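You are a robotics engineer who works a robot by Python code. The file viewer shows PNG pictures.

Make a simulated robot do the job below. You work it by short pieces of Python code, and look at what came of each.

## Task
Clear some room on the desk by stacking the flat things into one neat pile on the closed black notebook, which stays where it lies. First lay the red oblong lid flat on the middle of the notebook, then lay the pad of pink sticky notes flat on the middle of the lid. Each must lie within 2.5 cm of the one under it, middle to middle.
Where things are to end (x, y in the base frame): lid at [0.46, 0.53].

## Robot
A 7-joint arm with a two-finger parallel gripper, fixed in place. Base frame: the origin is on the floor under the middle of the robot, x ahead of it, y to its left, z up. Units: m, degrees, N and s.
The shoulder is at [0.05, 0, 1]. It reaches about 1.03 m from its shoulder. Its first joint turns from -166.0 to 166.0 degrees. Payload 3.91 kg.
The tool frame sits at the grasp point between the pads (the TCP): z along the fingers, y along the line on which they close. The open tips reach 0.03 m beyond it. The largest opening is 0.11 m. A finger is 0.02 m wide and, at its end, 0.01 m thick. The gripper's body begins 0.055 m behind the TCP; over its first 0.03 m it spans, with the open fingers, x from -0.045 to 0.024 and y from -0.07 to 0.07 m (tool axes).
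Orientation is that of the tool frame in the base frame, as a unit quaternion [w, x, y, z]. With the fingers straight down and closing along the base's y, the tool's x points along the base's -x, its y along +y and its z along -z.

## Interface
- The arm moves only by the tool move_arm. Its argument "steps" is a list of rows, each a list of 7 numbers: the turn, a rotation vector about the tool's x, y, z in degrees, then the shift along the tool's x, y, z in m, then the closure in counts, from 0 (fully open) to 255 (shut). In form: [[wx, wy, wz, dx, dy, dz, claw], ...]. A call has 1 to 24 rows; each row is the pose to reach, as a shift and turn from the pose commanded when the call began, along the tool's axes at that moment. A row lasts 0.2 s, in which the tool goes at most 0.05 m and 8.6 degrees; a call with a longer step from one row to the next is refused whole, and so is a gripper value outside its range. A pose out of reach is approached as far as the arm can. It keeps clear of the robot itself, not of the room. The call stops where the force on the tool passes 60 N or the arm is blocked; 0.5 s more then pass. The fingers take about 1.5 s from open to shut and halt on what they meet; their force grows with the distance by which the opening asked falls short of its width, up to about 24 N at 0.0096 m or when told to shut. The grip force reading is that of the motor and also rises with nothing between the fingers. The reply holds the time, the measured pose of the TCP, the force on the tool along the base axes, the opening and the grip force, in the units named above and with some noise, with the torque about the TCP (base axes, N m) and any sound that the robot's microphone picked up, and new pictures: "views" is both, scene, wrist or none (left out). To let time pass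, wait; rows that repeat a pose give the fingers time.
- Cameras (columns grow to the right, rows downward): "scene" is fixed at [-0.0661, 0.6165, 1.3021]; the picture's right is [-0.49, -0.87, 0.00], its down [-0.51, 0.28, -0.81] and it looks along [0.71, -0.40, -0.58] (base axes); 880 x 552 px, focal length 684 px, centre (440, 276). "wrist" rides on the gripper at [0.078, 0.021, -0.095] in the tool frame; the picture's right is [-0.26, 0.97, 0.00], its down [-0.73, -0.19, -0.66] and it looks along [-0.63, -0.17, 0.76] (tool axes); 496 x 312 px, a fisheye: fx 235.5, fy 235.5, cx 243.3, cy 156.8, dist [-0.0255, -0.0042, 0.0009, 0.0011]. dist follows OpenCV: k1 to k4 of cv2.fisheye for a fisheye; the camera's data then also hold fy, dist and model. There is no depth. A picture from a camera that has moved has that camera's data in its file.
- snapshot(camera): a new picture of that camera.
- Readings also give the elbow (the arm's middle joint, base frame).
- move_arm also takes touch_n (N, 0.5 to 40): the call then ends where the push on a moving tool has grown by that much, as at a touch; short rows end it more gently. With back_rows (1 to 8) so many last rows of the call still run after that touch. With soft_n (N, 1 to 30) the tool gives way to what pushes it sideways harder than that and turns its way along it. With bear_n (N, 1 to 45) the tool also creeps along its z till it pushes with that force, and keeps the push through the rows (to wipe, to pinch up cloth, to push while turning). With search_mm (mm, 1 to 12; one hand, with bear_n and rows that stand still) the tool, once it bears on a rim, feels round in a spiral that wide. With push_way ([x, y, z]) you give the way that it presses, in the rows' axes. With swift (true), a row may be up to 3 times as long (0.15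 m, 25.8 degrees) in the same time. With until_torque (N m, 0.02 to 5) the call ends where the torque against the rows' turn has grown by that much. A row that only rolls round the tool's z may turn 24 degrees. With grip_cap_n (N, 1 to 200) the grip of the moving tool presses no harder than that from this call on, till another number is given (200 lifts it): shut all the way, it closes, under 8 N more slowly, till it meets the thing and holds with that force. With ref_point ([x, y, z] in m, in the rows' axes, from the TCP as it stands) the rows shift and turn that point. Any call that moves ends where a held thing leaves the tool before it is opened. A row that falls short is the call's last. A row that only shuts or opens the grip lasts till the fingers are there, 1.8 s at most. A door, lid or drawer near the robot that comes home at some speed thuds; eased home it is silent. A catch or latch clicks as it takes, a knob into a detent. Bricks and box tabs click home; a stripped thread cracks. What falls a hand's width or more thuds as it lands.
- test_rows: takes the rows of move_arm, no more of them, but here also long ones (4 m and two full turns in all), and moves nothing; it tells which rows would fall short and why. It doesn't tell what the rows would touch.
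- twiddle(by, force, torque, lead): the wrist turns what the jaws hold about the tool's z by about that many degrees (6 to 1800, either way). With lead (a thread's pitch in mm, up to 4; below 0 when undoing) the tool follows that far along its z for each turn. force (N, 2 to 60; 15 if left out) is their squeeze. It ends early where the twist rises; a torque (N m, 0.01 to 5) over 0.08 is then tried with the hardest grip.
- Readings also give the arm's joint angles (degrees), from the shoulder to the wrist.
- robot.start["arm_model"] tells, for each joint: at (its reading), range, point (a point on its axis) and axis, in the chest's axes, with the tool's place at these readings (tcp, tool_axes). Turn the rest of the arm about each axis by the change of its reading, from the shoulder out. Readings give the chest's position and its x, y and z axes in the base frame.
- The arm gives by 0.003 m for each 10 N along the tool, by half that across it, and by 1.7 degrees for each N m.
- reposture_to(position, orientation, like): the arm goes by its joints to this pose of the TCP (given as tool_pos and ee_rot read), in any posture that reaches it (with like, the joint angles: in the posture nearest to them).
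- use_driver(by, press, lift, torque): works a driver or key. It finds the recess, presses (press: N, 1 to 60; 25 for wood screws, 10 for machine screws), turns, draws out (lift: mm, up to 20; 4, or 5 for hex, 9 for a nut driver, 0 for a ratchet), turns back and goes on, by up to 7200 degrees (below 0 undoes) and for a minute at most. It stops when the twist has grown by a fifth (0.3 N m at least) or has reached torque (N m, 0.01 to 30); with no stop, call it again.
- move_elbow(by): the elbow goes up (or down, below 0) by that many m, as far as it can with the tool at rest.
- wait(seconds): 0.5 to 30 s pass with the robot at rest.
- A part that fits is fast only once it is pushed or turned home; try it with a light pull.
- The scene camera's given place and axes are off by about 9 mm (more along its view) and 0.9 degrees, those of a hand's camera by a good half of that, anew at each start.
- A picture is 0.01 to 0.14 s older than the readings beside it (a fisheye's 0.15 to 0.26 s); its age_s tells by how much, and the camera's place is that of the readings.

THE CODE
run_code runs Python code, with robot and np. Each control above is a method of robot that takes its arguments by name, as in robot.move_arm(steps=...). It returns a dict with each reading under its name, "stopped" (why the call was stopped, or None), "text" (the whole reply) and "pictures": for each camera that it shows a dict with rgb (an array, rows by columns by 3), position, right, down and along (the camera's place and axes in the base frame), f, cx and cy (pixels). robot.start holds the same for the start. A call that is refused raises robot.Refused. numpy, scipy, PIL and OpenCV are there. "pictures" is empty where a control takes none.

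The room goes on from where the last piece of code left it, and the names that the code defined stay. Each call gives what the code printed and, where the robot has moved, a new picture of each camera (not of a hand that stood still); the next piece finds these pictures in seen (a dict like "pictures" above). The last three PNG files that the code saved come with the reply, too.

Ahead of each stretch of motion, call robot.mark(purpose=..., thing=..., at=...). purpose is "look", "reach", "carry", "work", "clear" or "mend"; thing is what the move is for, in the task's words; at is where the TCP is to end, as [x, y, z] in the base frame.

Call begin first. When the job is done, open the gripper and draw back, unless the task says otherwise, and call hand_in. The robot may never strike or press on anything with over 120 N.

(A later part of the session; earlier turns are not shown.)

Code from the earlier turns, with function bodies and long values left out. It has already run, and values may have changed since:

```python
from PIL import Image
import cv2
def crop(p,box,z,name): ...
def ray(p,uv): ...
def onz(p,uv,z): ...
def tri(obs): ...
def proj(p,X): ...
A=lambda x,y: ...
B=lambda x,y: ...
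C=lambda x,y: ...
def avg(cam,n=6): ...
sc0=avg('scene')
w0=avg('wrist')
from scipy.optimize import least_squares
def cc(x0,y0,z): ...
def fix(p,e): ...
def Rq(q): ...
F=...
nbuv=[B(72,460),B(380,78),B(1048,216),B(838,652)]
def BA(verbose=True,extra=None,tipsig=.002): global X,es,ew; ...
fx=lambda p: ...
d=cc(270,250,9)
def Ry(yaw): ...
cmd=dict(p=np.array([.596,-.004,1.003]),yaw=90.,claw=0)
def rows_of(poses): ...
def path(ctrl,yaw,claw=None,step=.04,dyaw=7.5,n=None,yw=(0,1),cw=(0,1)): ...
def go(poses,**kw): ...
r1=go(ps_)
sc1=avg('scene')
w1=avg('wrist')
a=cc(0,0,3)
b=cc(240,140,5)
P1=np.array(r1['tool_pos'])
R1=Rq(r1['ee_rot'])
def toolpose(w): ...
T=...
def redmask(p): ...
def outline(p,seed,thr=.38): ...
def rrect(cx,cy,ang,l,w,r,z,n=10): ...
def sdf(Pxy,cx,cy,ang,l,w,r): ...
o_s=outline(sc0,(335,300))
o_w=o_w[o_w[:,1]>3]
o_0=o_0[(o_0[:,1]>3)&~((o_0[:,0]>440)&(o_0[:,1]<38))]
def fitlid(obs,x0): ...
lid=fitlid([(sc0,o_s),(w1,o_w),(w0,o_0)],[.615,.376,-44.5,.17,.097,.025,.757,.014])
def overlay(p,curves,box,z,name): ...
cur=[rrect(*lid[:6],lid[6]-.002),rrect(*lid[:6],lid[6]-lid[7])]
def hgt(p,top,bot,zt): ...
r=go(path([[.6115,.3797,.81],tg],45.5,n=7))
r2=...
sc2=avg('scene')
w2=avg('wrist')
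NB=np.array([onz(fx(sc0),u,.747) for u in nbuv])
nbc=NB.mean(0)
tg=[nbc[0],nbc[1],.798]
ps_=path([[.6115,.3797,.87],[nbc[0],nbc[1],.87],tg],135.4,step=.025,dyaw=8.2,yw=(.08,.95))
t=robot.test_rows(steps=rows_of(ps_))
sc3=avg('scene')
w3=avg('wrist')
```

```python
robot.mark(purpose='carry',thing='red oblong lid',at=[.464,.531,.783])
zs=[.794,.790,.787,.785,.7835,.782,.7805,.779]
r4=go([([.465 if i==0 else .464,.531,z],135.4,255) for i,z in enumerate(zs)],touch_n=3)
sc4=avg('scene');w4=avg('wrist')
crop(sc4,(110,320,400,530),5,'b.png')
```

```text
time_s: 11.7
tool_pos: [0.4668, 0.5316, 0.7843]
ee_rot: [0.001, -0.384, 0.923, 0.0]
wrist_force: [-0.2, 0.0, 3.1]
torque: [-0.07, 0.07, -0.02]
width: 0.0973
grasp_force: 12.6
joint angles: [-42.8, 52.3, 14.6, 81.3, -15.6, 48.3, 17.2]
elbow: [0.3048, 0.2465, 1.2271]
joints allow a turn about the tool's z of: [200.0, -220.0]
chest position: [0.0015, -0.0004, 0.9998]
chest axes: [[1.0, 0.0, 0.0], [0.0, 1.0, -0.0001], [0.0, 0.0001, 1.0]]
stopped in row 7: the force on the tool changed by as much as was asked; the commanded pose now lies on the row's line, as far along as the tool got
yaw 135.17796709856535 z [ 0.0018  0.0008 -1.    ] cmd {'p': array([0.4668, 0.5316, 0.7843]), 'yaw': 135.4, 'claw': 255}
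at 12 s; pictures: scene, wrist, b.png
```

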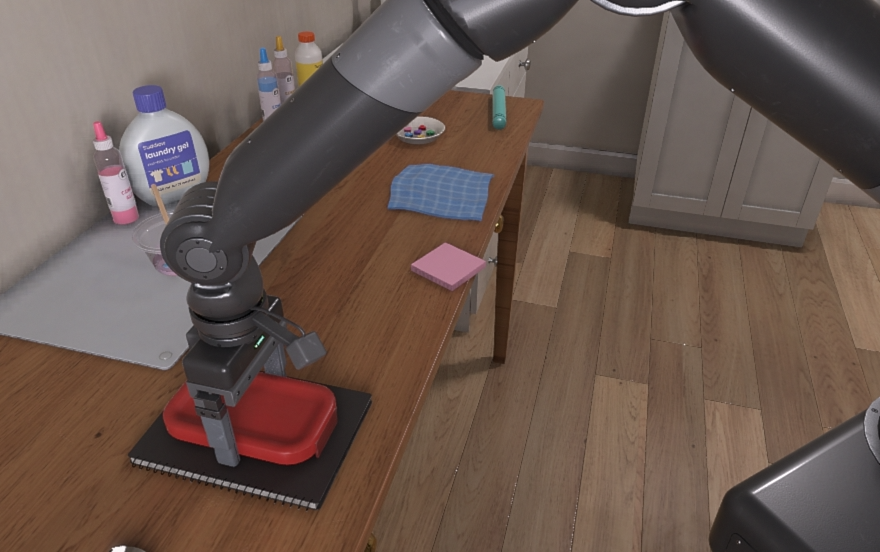

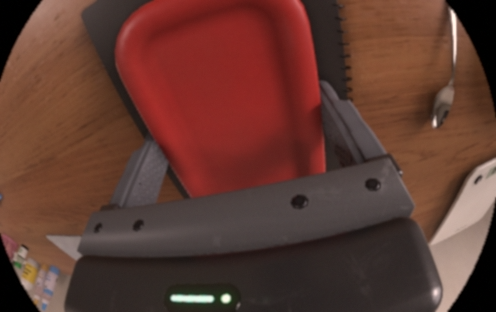

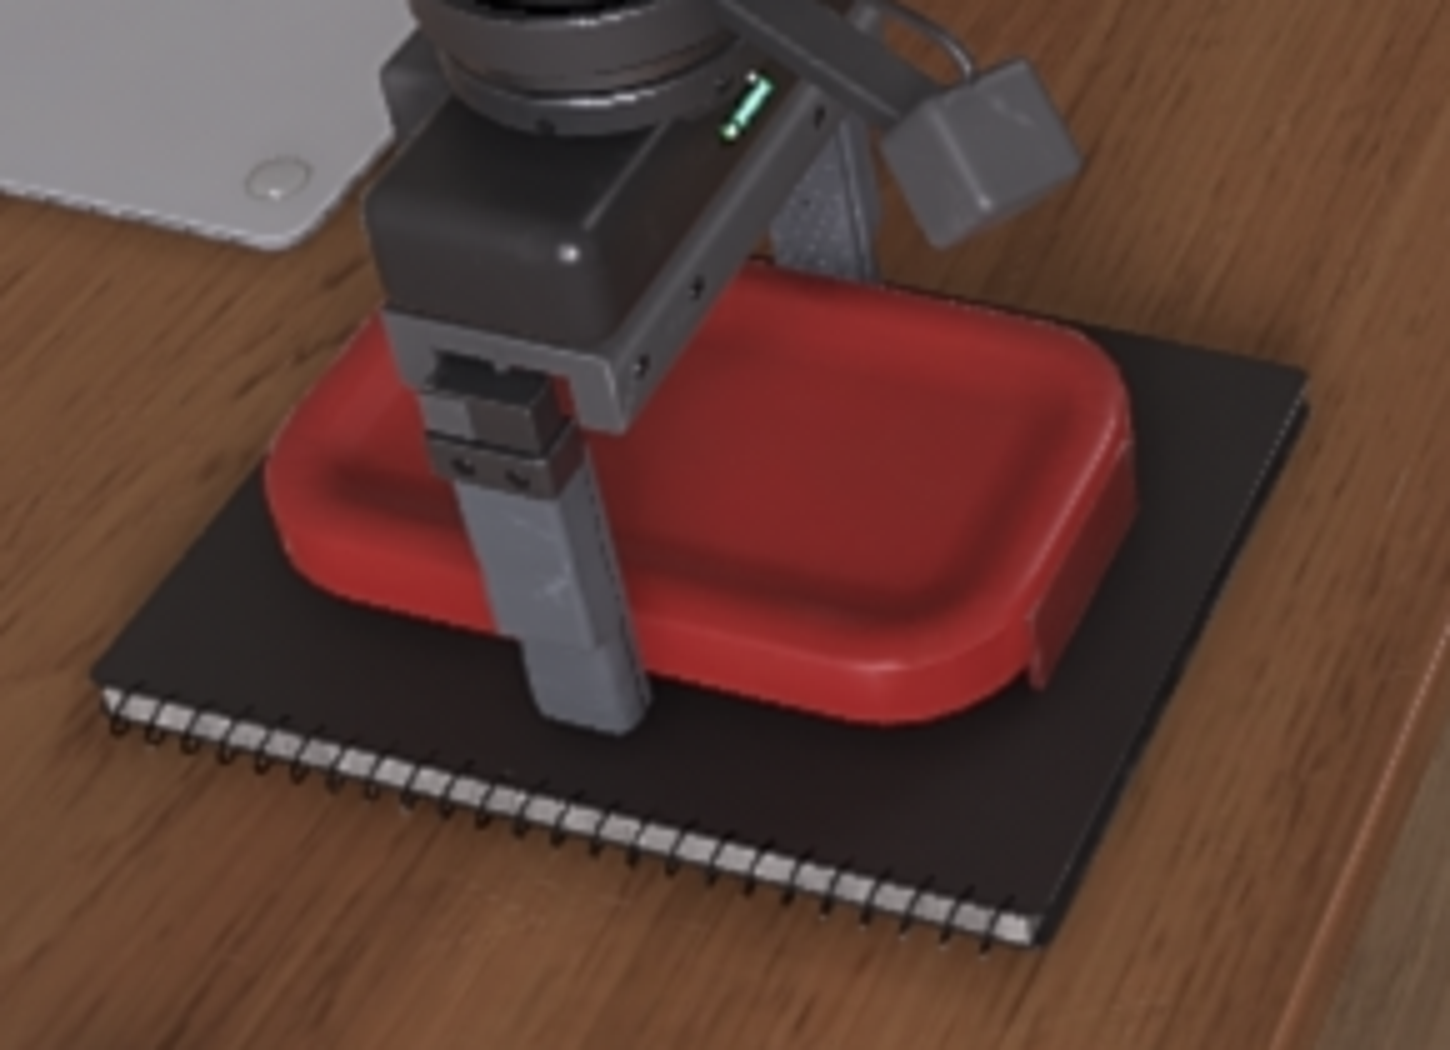

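```python
cmd['p']=np.array([.464,.531,.7843])
PD=np.array([X['p%d'%i] for i in range(4)]);pc=PD.mean(0);print(pc,[round(np.degrees(np.arctan2(*(PD[i]-PD[i-1])[[1,0]])),1) for i in range(4)])
robot.mark(purpose='clear',thing='red oblong lid',at=[.464,.531,.82])
p_=cmd['p'].copy()
r=go([(p_,135.4,0),(p_+[0,0,.006],135.4,0),(p_+[0,0,.02],135.4,0),(p_+[0,0,.036],135.4,0)])
assert r['width']>.108 and not r['stopped']
tg=[float(pc[0]),float(pc[1]),.815]
ps_=path([[.475,.51,.875],[pc[0]-.01,pc[1]+.02,.875],tg],110.5,claw=24,yw=(.1,.95),cw=(.3,.8))
robot.mark(purpose='reach',thing='pad of pink sticky notes',at=tg)
r5=go(ps_)
sc5=avg('scene');w5=avg('wrist')
overlay(w5,[np.concatenate([np.linspace(PD[i-1],PD[i],12) for i in range(4)])],(130,0,360,170),6,'a.png'); crop(sc5,(370,150,550,310),7,'b.png')
```

```text
[0.6267 0.2017 0.7462] [np.float64(-159.4), np.float64(109.6), np.float64(21.8), np.float64(-69.0)]
time_s: 13.3
tool_pos: [0.4646, 0.5304, 0.8206]
ee_rot: [0.001, -0.384, 0.923, 0.0]
wrist_force: [-0.4, -0.3, 0.5]
torque: [-0.03, -0.03, 0.01]
width: 0.1097
grasp_force: 0.0
joint angles: [-42.5, 49.1, 15.2, 81.3, -14.8, 51.4, 16.8]
elbow: [0.2978, 0.2394, 1.2479]
joints allow a turn about the tool's z of: [200.0, -210.0]
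chest position: [0.0015, -0.0004, 0.9998]
chest axes: [[1.0, 0.0, 0.0], [0.0, 1.0, -0.0001], [0.0, 0.0001, 1.0]]
yaw 135.17796709856535 z [ 0.0018  0.0008 -1.    ] cmd {'p': array([0.464 , 0.531 , 0.8203]), 'yaw': 135.4, 'claw': 0}
time_s: 16.1
tool_pos: [0.628, 0.2006, 0.8144]
ee_rot: [-0.002, -0.178, 0.984, 0.0]
wrist_force: [-0.9, -0.1, 0.1]
torque: [0.0, 0.02, -0.01]
width: 0.1
grasp_force: 0.1
joint angles: [-12.9, 42.3, 8.6, 95.1, -8.2, 43.4, 4.8]
elbow: [0.351, 0.0731, 1.2826]
joints allow a turn about the tool's z of: [220.0, -210.0]
chest position: [0.0015, -0.0005, 0.9998]
chest axes: [[1.0, 0.0, -0.0001], [0.0, 1.0, 0.0], [0.0001, 0.0, 1.0]]
yaw 110.5071157495633 z [-0.0039 -0.0007 -1.    ] cmd {'p': array([0.6267, 0.2017, 0.815 ]), 'yaw': np.float64(110.5), 'claw': np.float64(24.0)}
at 16 s; pictures: scene, wrist, a.png, b.png
```

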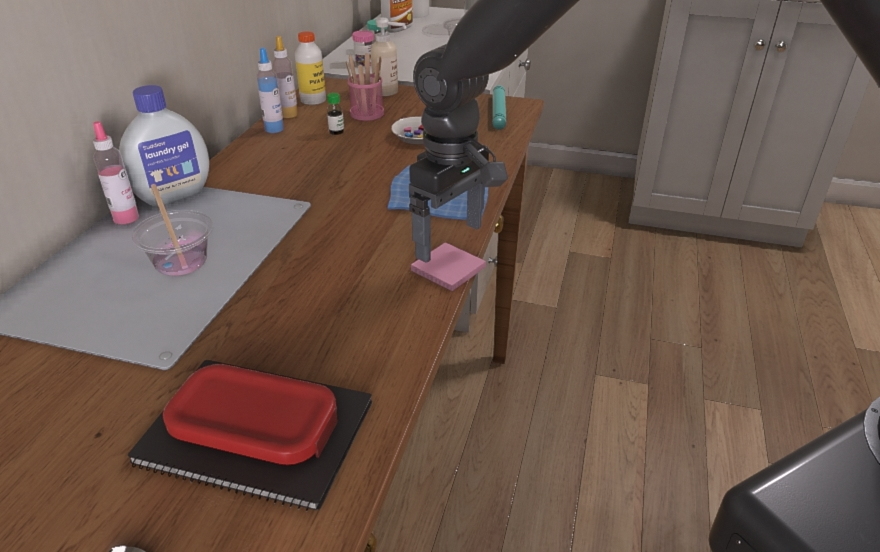

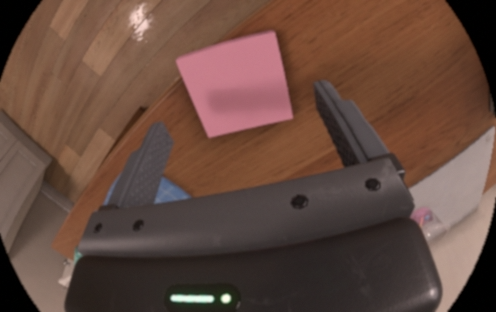

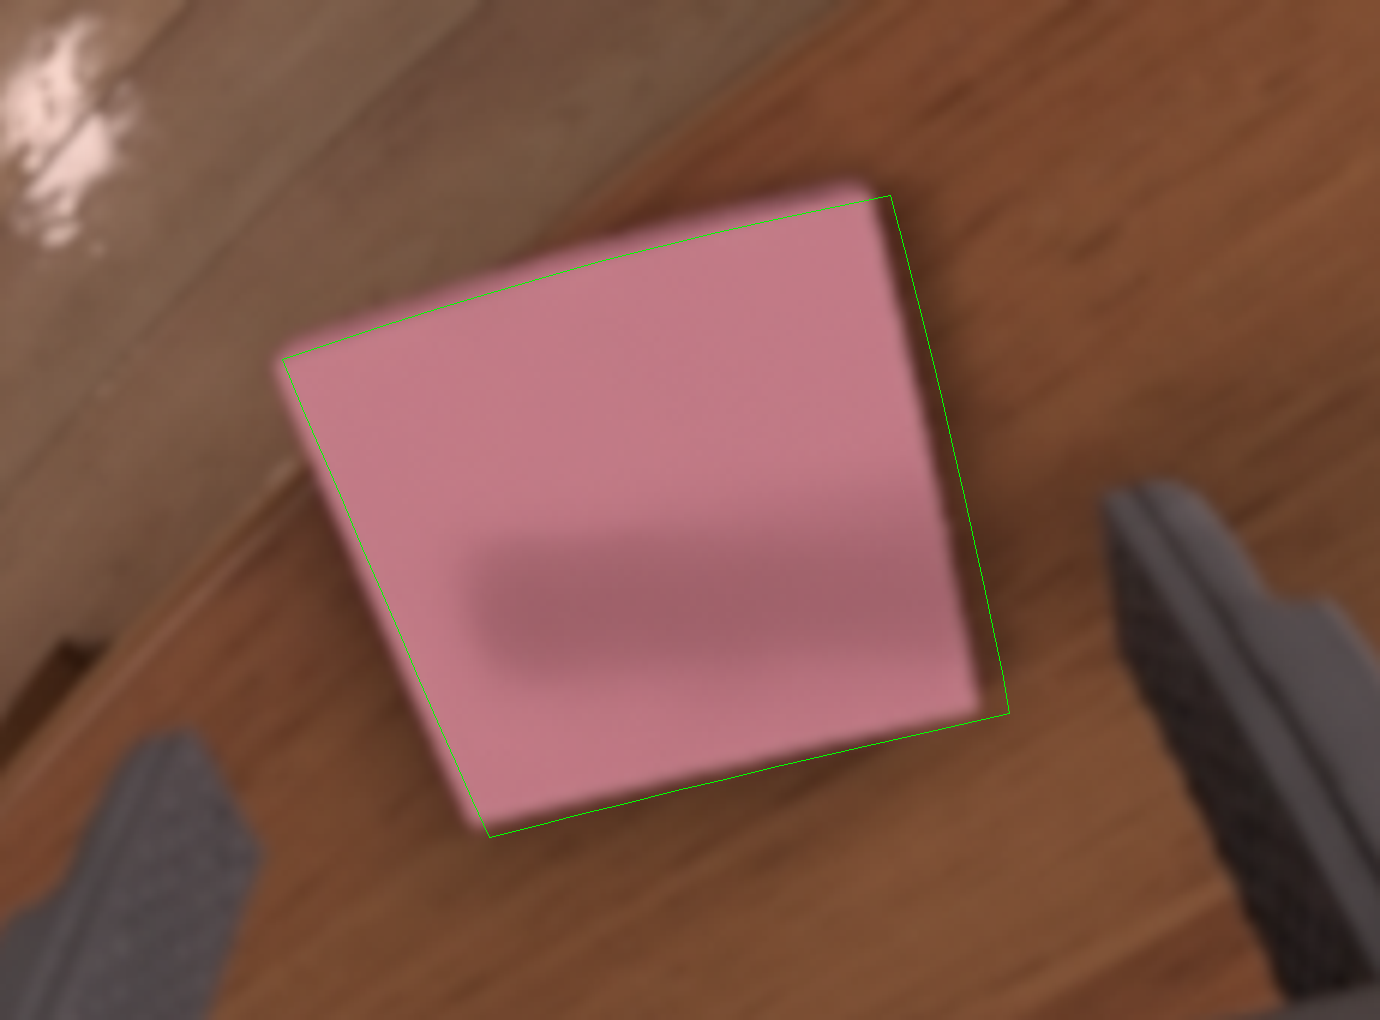

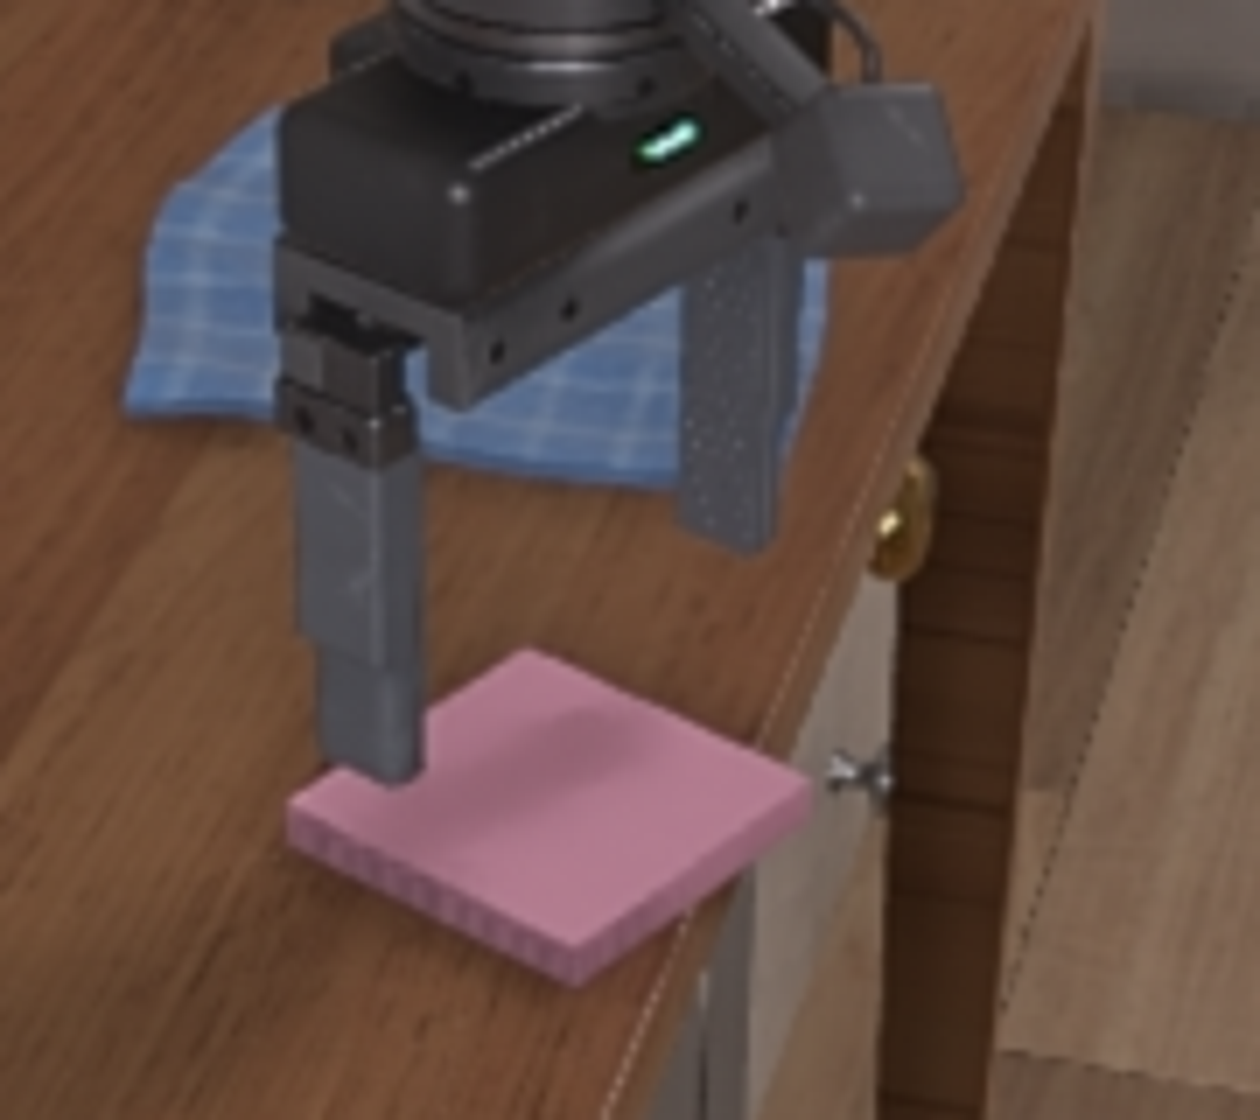

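```python
a=cc(130,0,6);b=cc(370,150,7);c=cc(110,320,5)
pw5=[a(272,355),a(870,186),a(982,708),a(473,832)]
for i in range(4): F['p%d'%i].append((w5,pw5[i]))
P5=np.array(r5['tool_pos']);R5=Rq(r5['ee_rot']);P4=np.array(r4['tool_pos']);R4=Rq(r4['ee_rot'])
print(toolpose(w5)[0],P5,toolpose(w4)[0],P4,toolpose(w2)[0],r2['tool_pos'])
T+=[(sc5,b(680,520),P5,R5,(-1,-.05)),(sc5,b(756,555),P5,R5,(1,-.05)),(sc5,b(322,755),P5,R5,(-1,.06)),(sc5,b(396,789),P5,R5,(1,.06)),(sc5,b(425,771),P5,R5,(1,.05)),
    (sc4,c(540,718),P4,R4,(-1,.0587)),(sc4,c(628,738),P4,R4,(1,.0587)),(sc4,c(652,705),P4,R4,(1,.0487))]
F['nb2']=[(sc0,nbuv[2]),(w3,cc(0,0,3)(277,21))]
def extra(f,Xs):
    Q=np.array([Xs['p%d'%i] for i in range(4)]); l=np.linalg.norm(Q-np.roll(Q,1,0),axis=1)
    return [(l-l.mean())/.0003,[(np.linalg.norm(Q[0]-Q[2])-np.linalg.norm(Q[1]-Q[3]))/.0003],[(Xs['nb2'][2]-Q[:,2].mean()-.0015)/.001]]
BA(extra=extra)
PD=np.array([X['p%d'%i] for i in range(4)]);pc=PD.mean(0);print(pc,np.linalg.norm(PD-np.roll(PD,1,0),axis=1),[round(np.degrees(np.arctan2(*(PD[i]-PD[i-1])[[1,0]])),1) for i in range(4)])
for z in(.744,.746,.748,.75):
    Q=np.array([onz(fx(w5),u,z) for u in pw5]);print(z,Q.mean(0),np.linalg.norm(Q-np.roll(Q,1,0),axis=1))
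lid=fitlid([(sc0,o_s),(w1,o_w),(w0,o_0)],lid)
```

```text
[0.6259 0.2004 0.815 ] [0.628  0.2006 0.8144] [0.4647 0.5313 0.785 ] [0.4668 0.5316 0.7843] [0.6116 0.381  0.7718] [0.612, 0.381, 0.7723]
res p2 [0.17   2.8995]
res lab2 [-0.1622  1.5579]
res nb2 [-0.1216  0.9217]
tip [ 0.0376 -0.0083]
tip [-1.4202  0.4291]
tip [0.7194 0.022 ]
tip [0.8411 0.3232]
tip [1.4748 0.252 ]
tip [-0.3801 -3.5177]
tip [ 0.1116 -1.6037]
tip [-1.779  -3.5188]
tip [-0.4245 -1.7034]
tip [ 0.4885 -0.551 ]
tip [ 0.7965 -0.5587]
tip [ 0.8661 -0.4585]
tip [-0.6846 -0.4628]
tip [-0.7461 -0.2003]
tip [-0.054  -0.7855]
tip [-1.2312  0.0073]
tip [-1.788  -0.5127]
tip [-0.715  -0.7753]
tip [-0.7526 -0.4668]
tip [-0.0038 -1.1447]
tip [-0.0404 -1.7197]
tip [-0.6435 -1.5604]
tip [-0.4736 -2.795 ]
cost 51.290265079147005 es [ 0.0044 -0.0103  0.006 ] [-0.4625  0.5428 -0.1308] ew [ 0.0043  0.0089 -0.    ] [ 0.2571 -0.5118  0.6601] [0.0094 0.0307]
p0 [0.6048 0.1505 0.7456] [0.0007 0.0005 0.002 ]
p1 [0.5784 0.2224 0.7458] [0.0006 0.0005 0.002 ]
p2 [0.6501 0.2491 0.7456] [0.0006 0.0006 0.002 ]
p3 [0.6769 0.1771 0.7458] [0.0007 0.0005 0.002 ]
c0 [0.7127 0.0913 0.7392] [0.0015 0.001  0.0025]
c1 [ 0.8306 -0.0101  0.7406] [0.0026 0.0015 0.0029]
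ring [0.895  0.329  0.7381] [0.0022 0.0012 0.0027]
tip [0.9904 0.5791 0.8991] [0.003  0.0013 0.0027]
stick [0.9066 0.534  0.8265] [0.0026 0.0012 0.0026]
lab1 [1.0124 0.4536 0.8524] [0.0027 0.0012 0.0025]
lab2 [1.0086 0.4527 0.7775] [0.0032 0.0013 0.0028]
lab3 [1.0014 0.5325 0.8512] [0.0032 0.0013 0.0028]
towel [1.006  0.4699 0.7931] [0.003  0.0012 0.0026]
foot [ 1.0564 -0.239  -0.0056] [0.0057 0.0041 0.0057]
bead [0.8067 0.5508 0.7515] [0.0025 0.001  0.0028]
stick0 [0.794  0.5313 0.7481] [0.0025 0.0009 0.0029]
nb2 [0.4457 0.4051 0.7476] [0.0009 0.0008 0.0022]
[0.6276 0.1998 0.7457] [0.0768 0.0766 0.0765 0.0767] [np.float64(-159.7), np.float64(110.2), np.float64(20.4), np.float64(-69.6)]
0.744 [0.6282 0.1994 0.744 ] [0.0784 0.0768 0.0767 0.0775]
0.746 [0.6273 0.1994 0.746 ] [0.0775 0.0759 0.0758 0.0766]
0.748 [0.6264 0.1994 0.748 ] [0.0765 0.075  0.0749 0.0757]
0.75 [0.6256 0.1994 0.75  ] [0.0756 0.0741 0.074  0.0748]
[  0.6117   0.3798 -44.723    0.1769   0.0985   0.0352   0.7611   0.0164] 0.7311202387043714
at 16 s; pictures: none, as the robot has not moved
```

```python
tg=[.627,.2005,.7695]
robot.mark(purpose='reach',thing='pad of pink sticky notes',at=tg)
p_=cmd['p'].copy()
r=go([(p_+(np.array(tg)-p_)*u,110.3,24+12*min(1,2*u)) for u in (.2,.4,.6,.8,.9,.96,1)],touch_n=3)
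if not r['stopped']:
    r6=go([(tg,110.3,255)],grip_cap_n=12)
sc6=avg('scene');w6=avg('wrist')
crop(w6,(110,30,380,230),5,'a.png'); crop(sc6,(370,170,550,320),7,'b.png')
```

```text
time_s: 19.1
tool_pos: [0.6282, 0.2016, 0.7704]
ee_rot: [-0.001, -0.178, 0.984, -0.001]
wrist_force: [-0.9, -0.4, 1.5]
torque: [-0.07, -0.06, -0.01]
width: 0.0953
grasp_force: 0.1
joint angles: [-13.6, 46.6, 7.8, 94.7, -8.9, 39.5, 5.4]
elbow: [0.3707, 0.0851, 1.2556]
joints allow a turn about the tool's z of: [220.0, -210.0]
chest position: [0.0015, -0.0005, 0.9998]
chest axes: [[1.0, 0.0, 0.0], [0.0, 1.0, 0.0], [0.0, 0.0, 1.0]]
stopped in row 7: the force on the tool changed by as much as was asked; the commanded pose now lies on the row's line, as far along as the tool got
yaw 110.50730337871072 z [-0.0016 -0.0023 -1.    ] cmd {'p': array([0.6282, 0.2016, 0.7704]), 'yaw': 110.3, 'claw': 36}
at 19 s; pictures: scene, wrist, a.png, b.png
```

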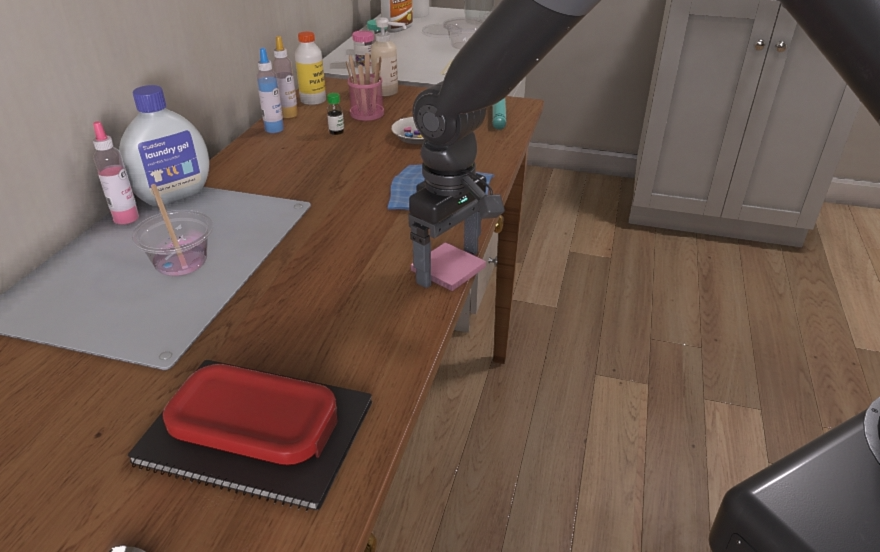

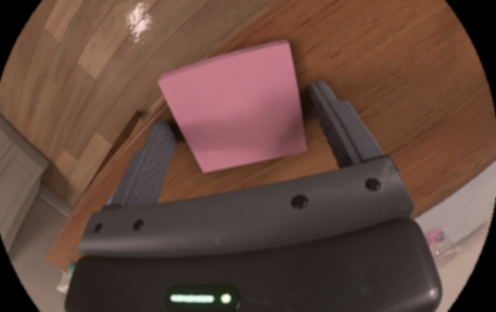

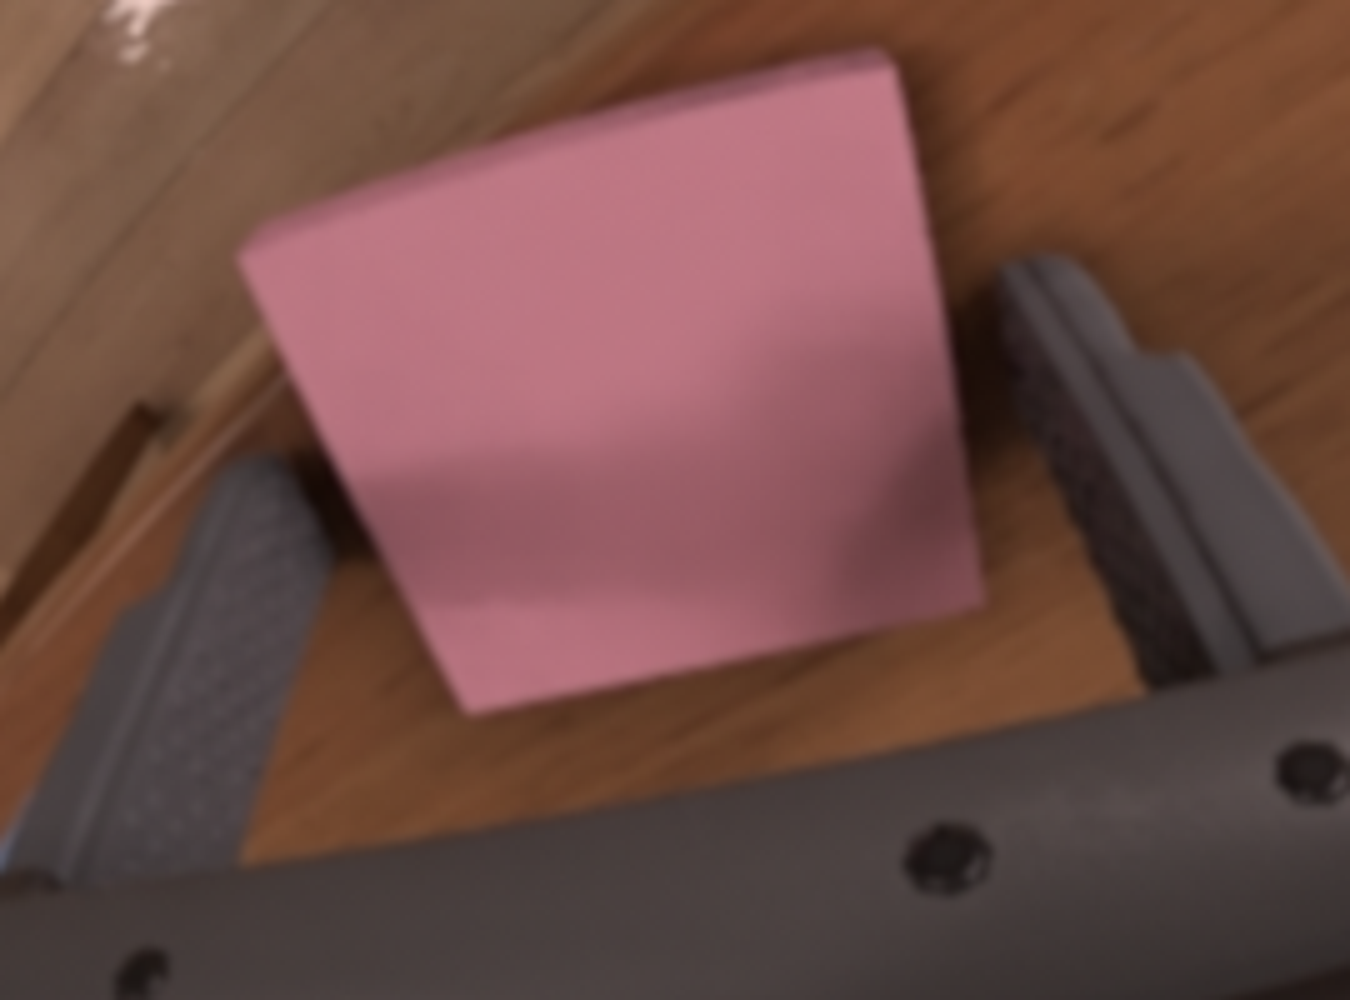

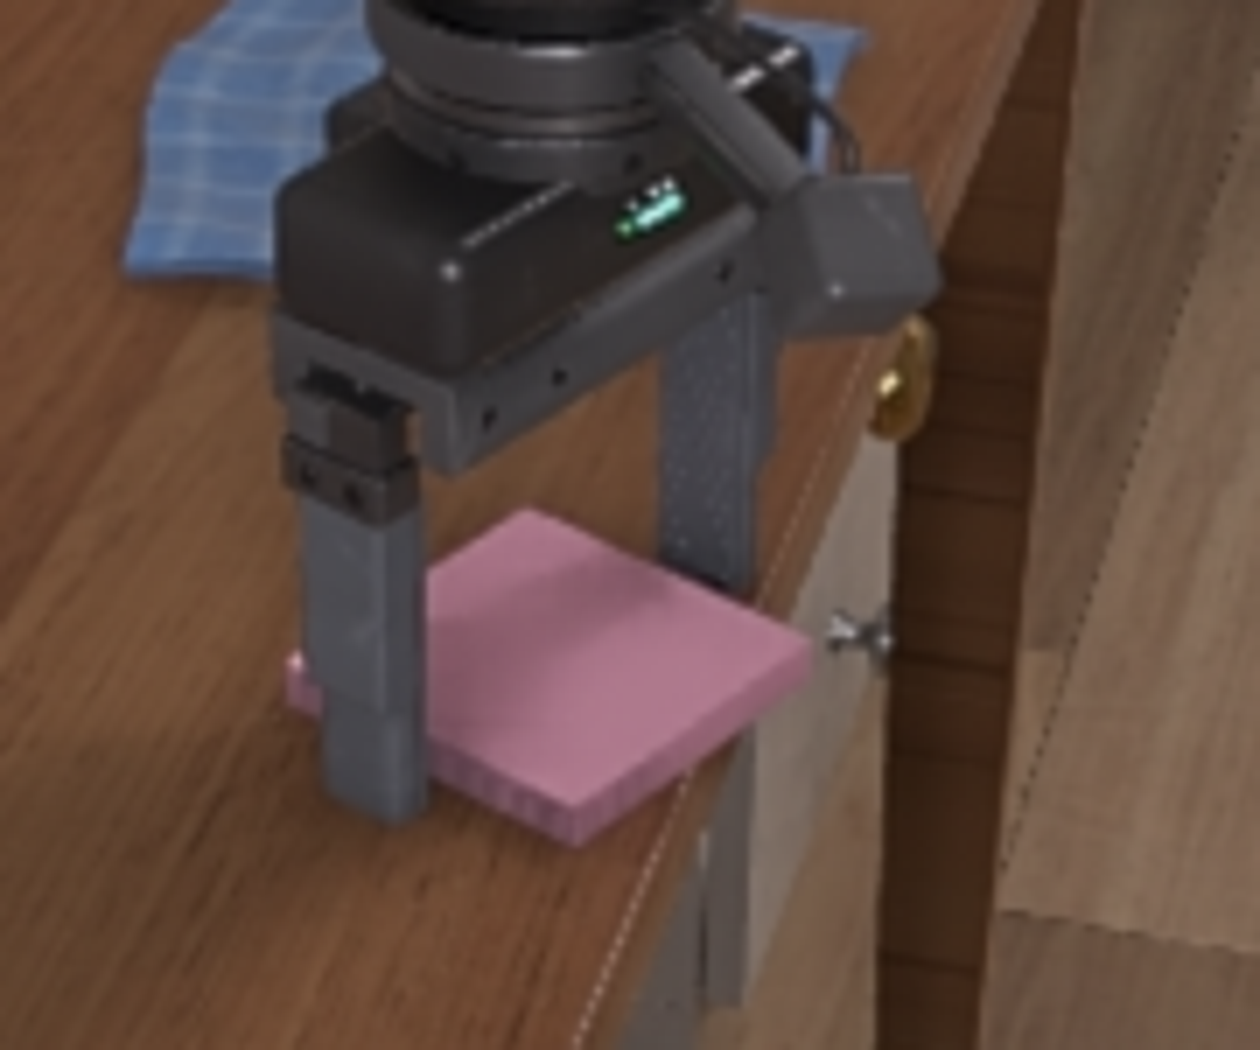

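```python
cmd['p']=np.array([.627,.2005,.7704])
tg=[.627,.2005,.7724]
robot.mark(purpose='reach',thing='pad of pink sticky notes',at=tg)
r6=go([(tg,110.3,60),(tg,110.3,255)],grip_cap_n=12)
sc6=avg('scene');w6=avg('wrist')
crop(w6,(110,30,380,230),5,'a.png'); crop(sc6,(370,170,550,320),7,'b.png')
o_2=outline(sc6,(250,410))
D=np.array([ray(fx(sc6),u) for u in o_2]);c0=fx(sc6)['position']
def res(x):
    return 1000*np.min([sdf((c0+D*((lid[6]+.012-dz-c0[2])/D[:,2])[:,None])[:,:2],*x)+ins for dz,ins in[(0,.003),(.001,.001),(.003,0)]+[(.015*k,0) for k in(.4,.6,.8,1)]],0)
lid2=least_squares(res,[.465,.531,45,.172,.098,.03],x_scale=[.01,.01,5,.01,.01,.01],loss='cauchy').x;print(lid2)
overlay(sc6,[rrect(*lid2,lid[6]+.010)],(120,340,390,520),5,'c.png')
```

```text
time_s: 20.5
tool_pos: [0.6292, 0.2019, 0.7711]
ee_rot: [-0.001, -0.178, 0.984, -0.001]
wrist_force: [-0.7, 0.4, 0.0]
torque: [0.0, 0.01, 0.0]
width: 0.0753
grasp_force: 11.0
joint angles: [-13.6, 46.5, 7.8, 94.6, -8.9, 39.7, 5.4]
elbow: [0.3727, 0.0846, 1.2634]
joints allow a turn about the tool's z of: [220.0, -210.0]
chest position: [0.0015, -0.0004, 0.9998]
chest axes: [[1.0, 0.0, -0.0001], [0.0, 1.0, -0.0001], [0.0001, 0.0001, 1.0]]
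yaw 110.50730337871072 z [-0.0016 -0.0023 -1.    ] cmd {'p': array([0.627 , 0.2005, 0.7724]), 'yaw': 110.3, 'claw': 255}
[ 0.4687  0.5321 44.8214  0.1729  0.1001  0.033 ]
at 21 s; pictures: scene, wrist, a.png, b.png, c.png
```

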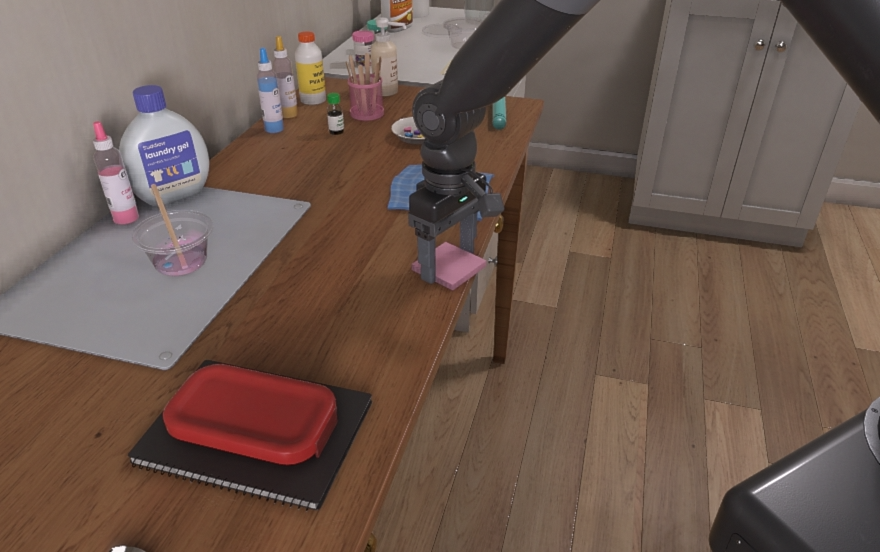

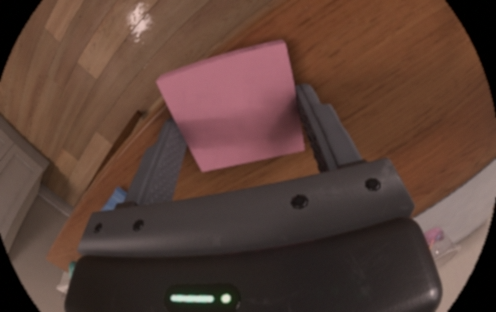

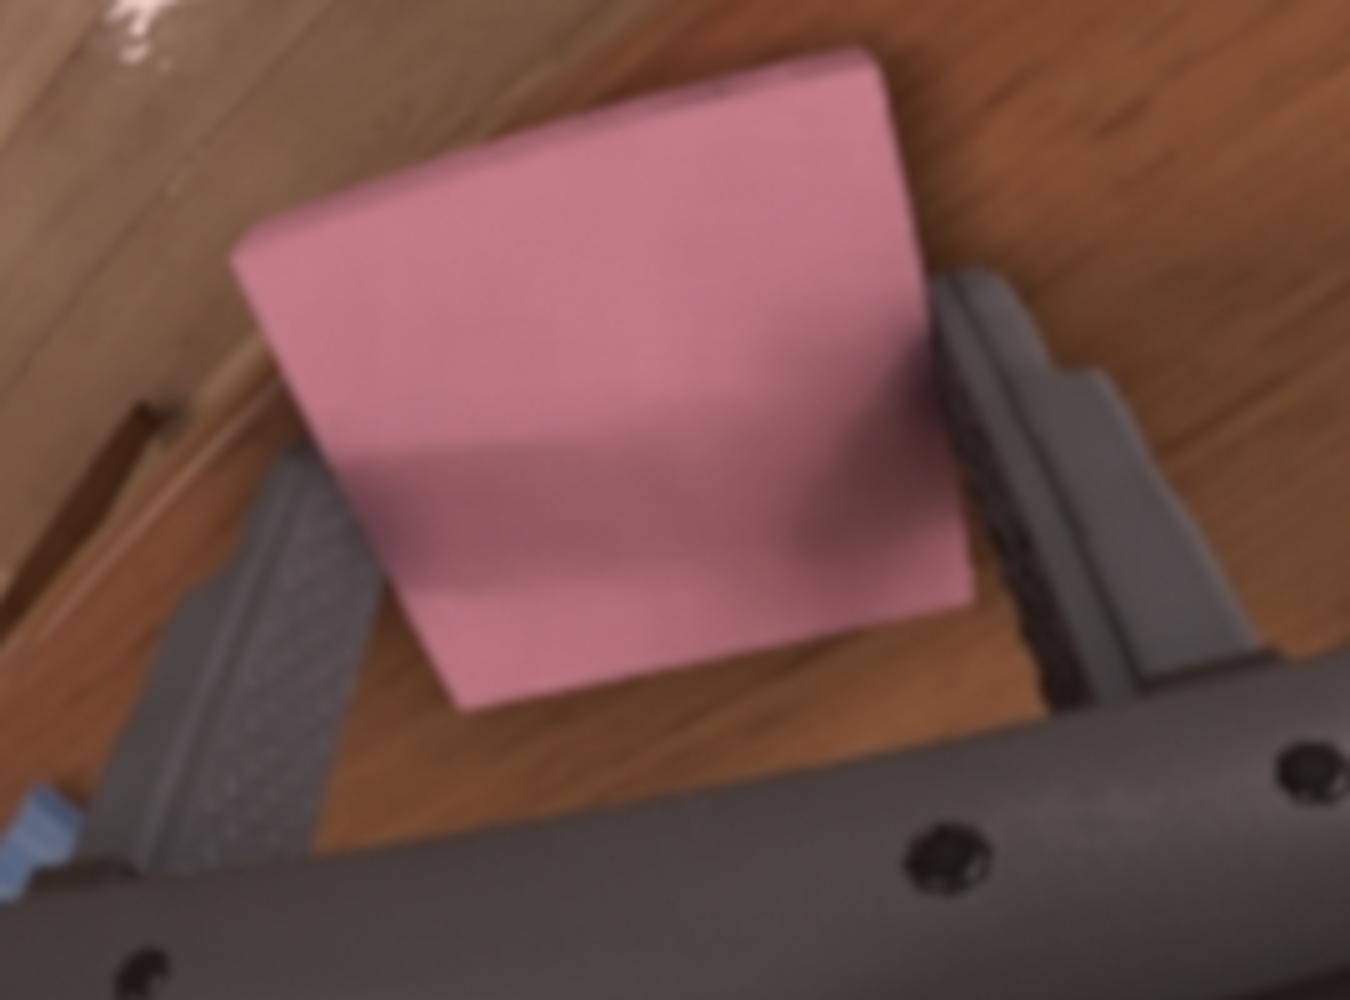

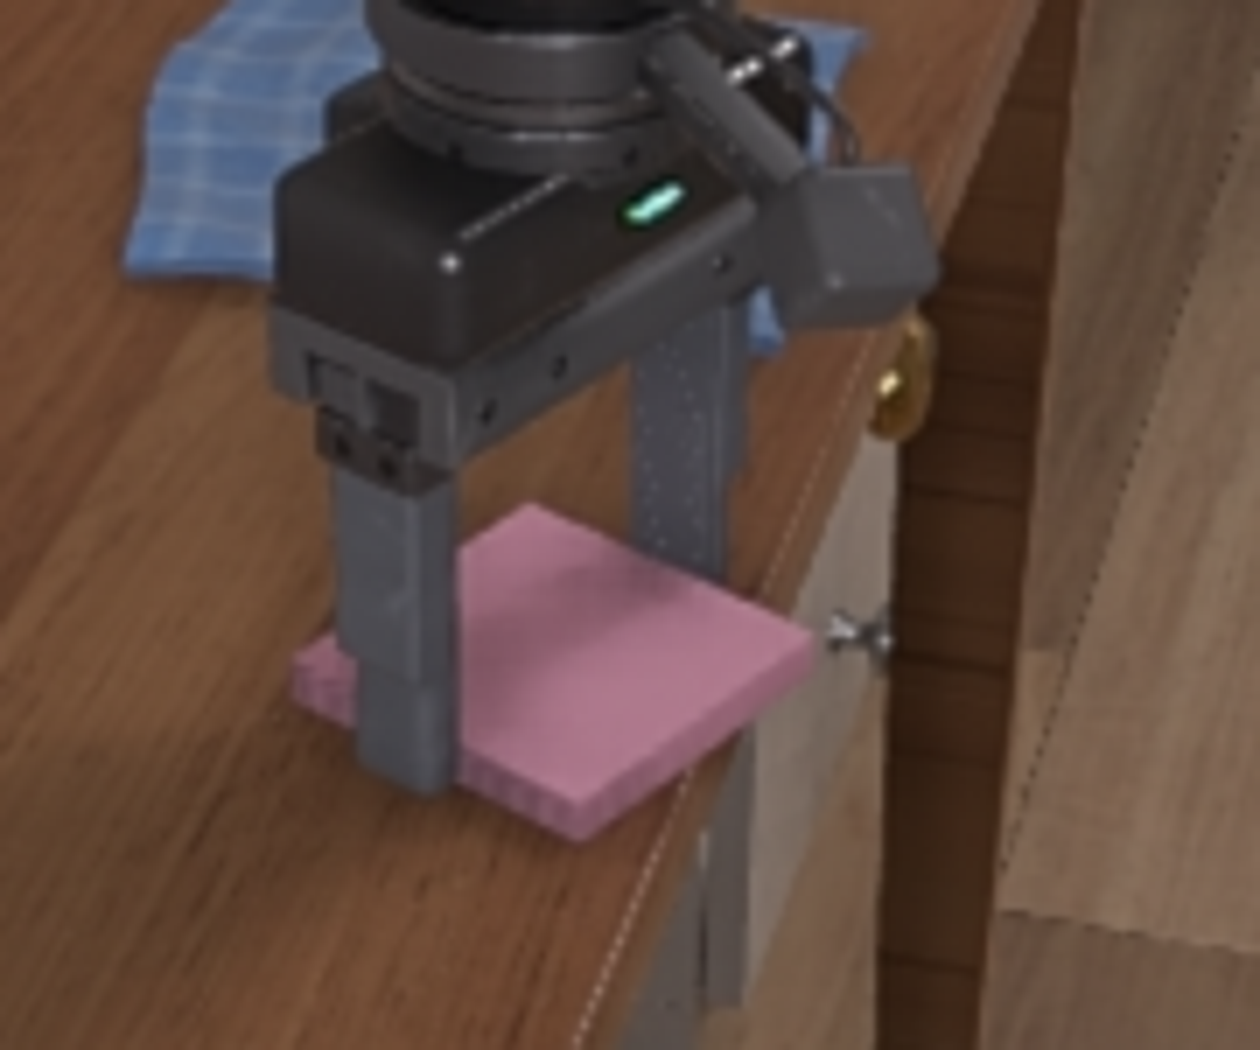

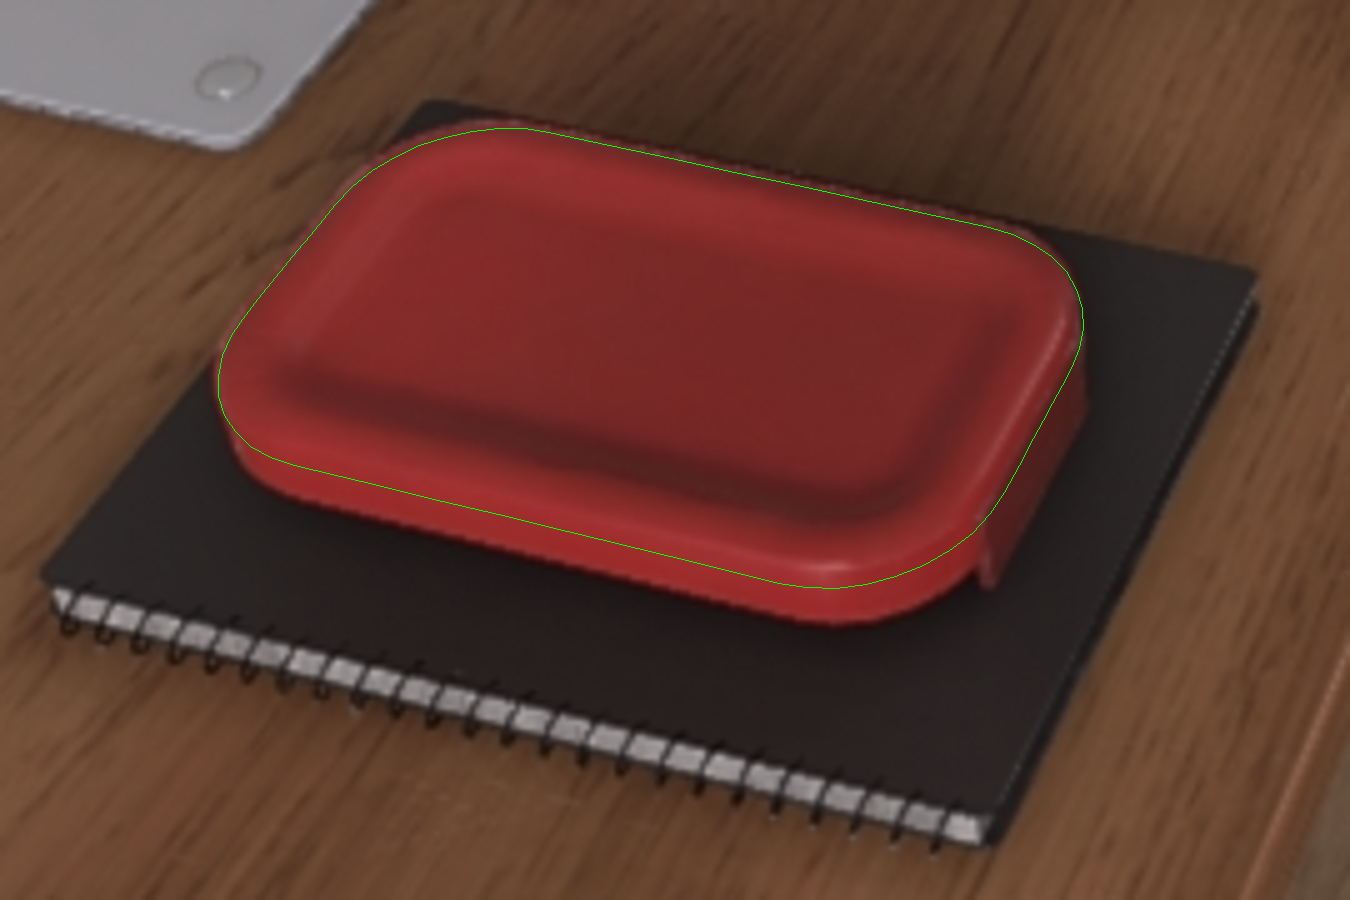

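```python
tg=[.4645,.531,.822]
ps_=path([[.627,.2005,.89],[.4645,.531,.90],tg],45.2,step=.035,yw=(.08,.92))
t=robot.test_rows(steps=rows_of(ps_)); print(len(ps_),t['text']); assert 'every row' in t['text']
robot.mark(purpose='carry',thing='pad of pink sticky notes',at=[.4645,.531,.805])
r7=go(ps_)
sc7=avg('scene');w7=avg('wrist')
crop(w7,(90,0,380,230),5,'a.png'); crop(sc7,(120,320,390,520),5,'b.png')
a=cc(110,30,5)
Pt,Rt=toolpose(w7);print(Pt)
Q=np.array([onz(fx(w7),u,Pt[2]-.0235) for u in [a(229,260),a(882,67),a(976,601),a(459,713)]]);print('pad',Q.mean(0),np.linalg.norm(Q-np.roll(Q,1,0),axis=1))
```

```text
16 every row is in reach
time_s: 24.2
tool_pos: [0.4667, 0.5299, 0.8221]
ee_rot: [0.002, 0.38, 0.925, 0.002]
wrist_force: [0.5, 0.4, -0.5]
torque: [-0.02, -0.02, 0.03]
width: 0.0749
grasp_force: 10.8
joint angles: [-55.8, 48.2, -6.0, 81.4, 5.5, 50.5, 92.9]
elbow: [0.245, 0.2794, 1.2499]
joints allow a turn about the tool's z of: [110.0, -300.0]
chest position: [0.0015, -0.0004, 0.9998]
chest axes: [[1.0, 0.0, -0.0001], [0.0, 1.0, -0.0001], [0.0001, 0.0001, 1.0]]
yaw 45.33354911153337 z [ 0.0052  0.0022 -1.    ] cmd {'p': array([0.4645, 0.531 , 0.822 ]), 'yaw': np.float64(45.2), 'claw': np.float64(255.0)}
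[0.4642 0.531  0.8231]
pad [0.4638 0.5302 0.7996] [0.0756 0.0764 0.0754 0.0767]
at 24 s; pictures: scene, wrist, a.png, b.png
```

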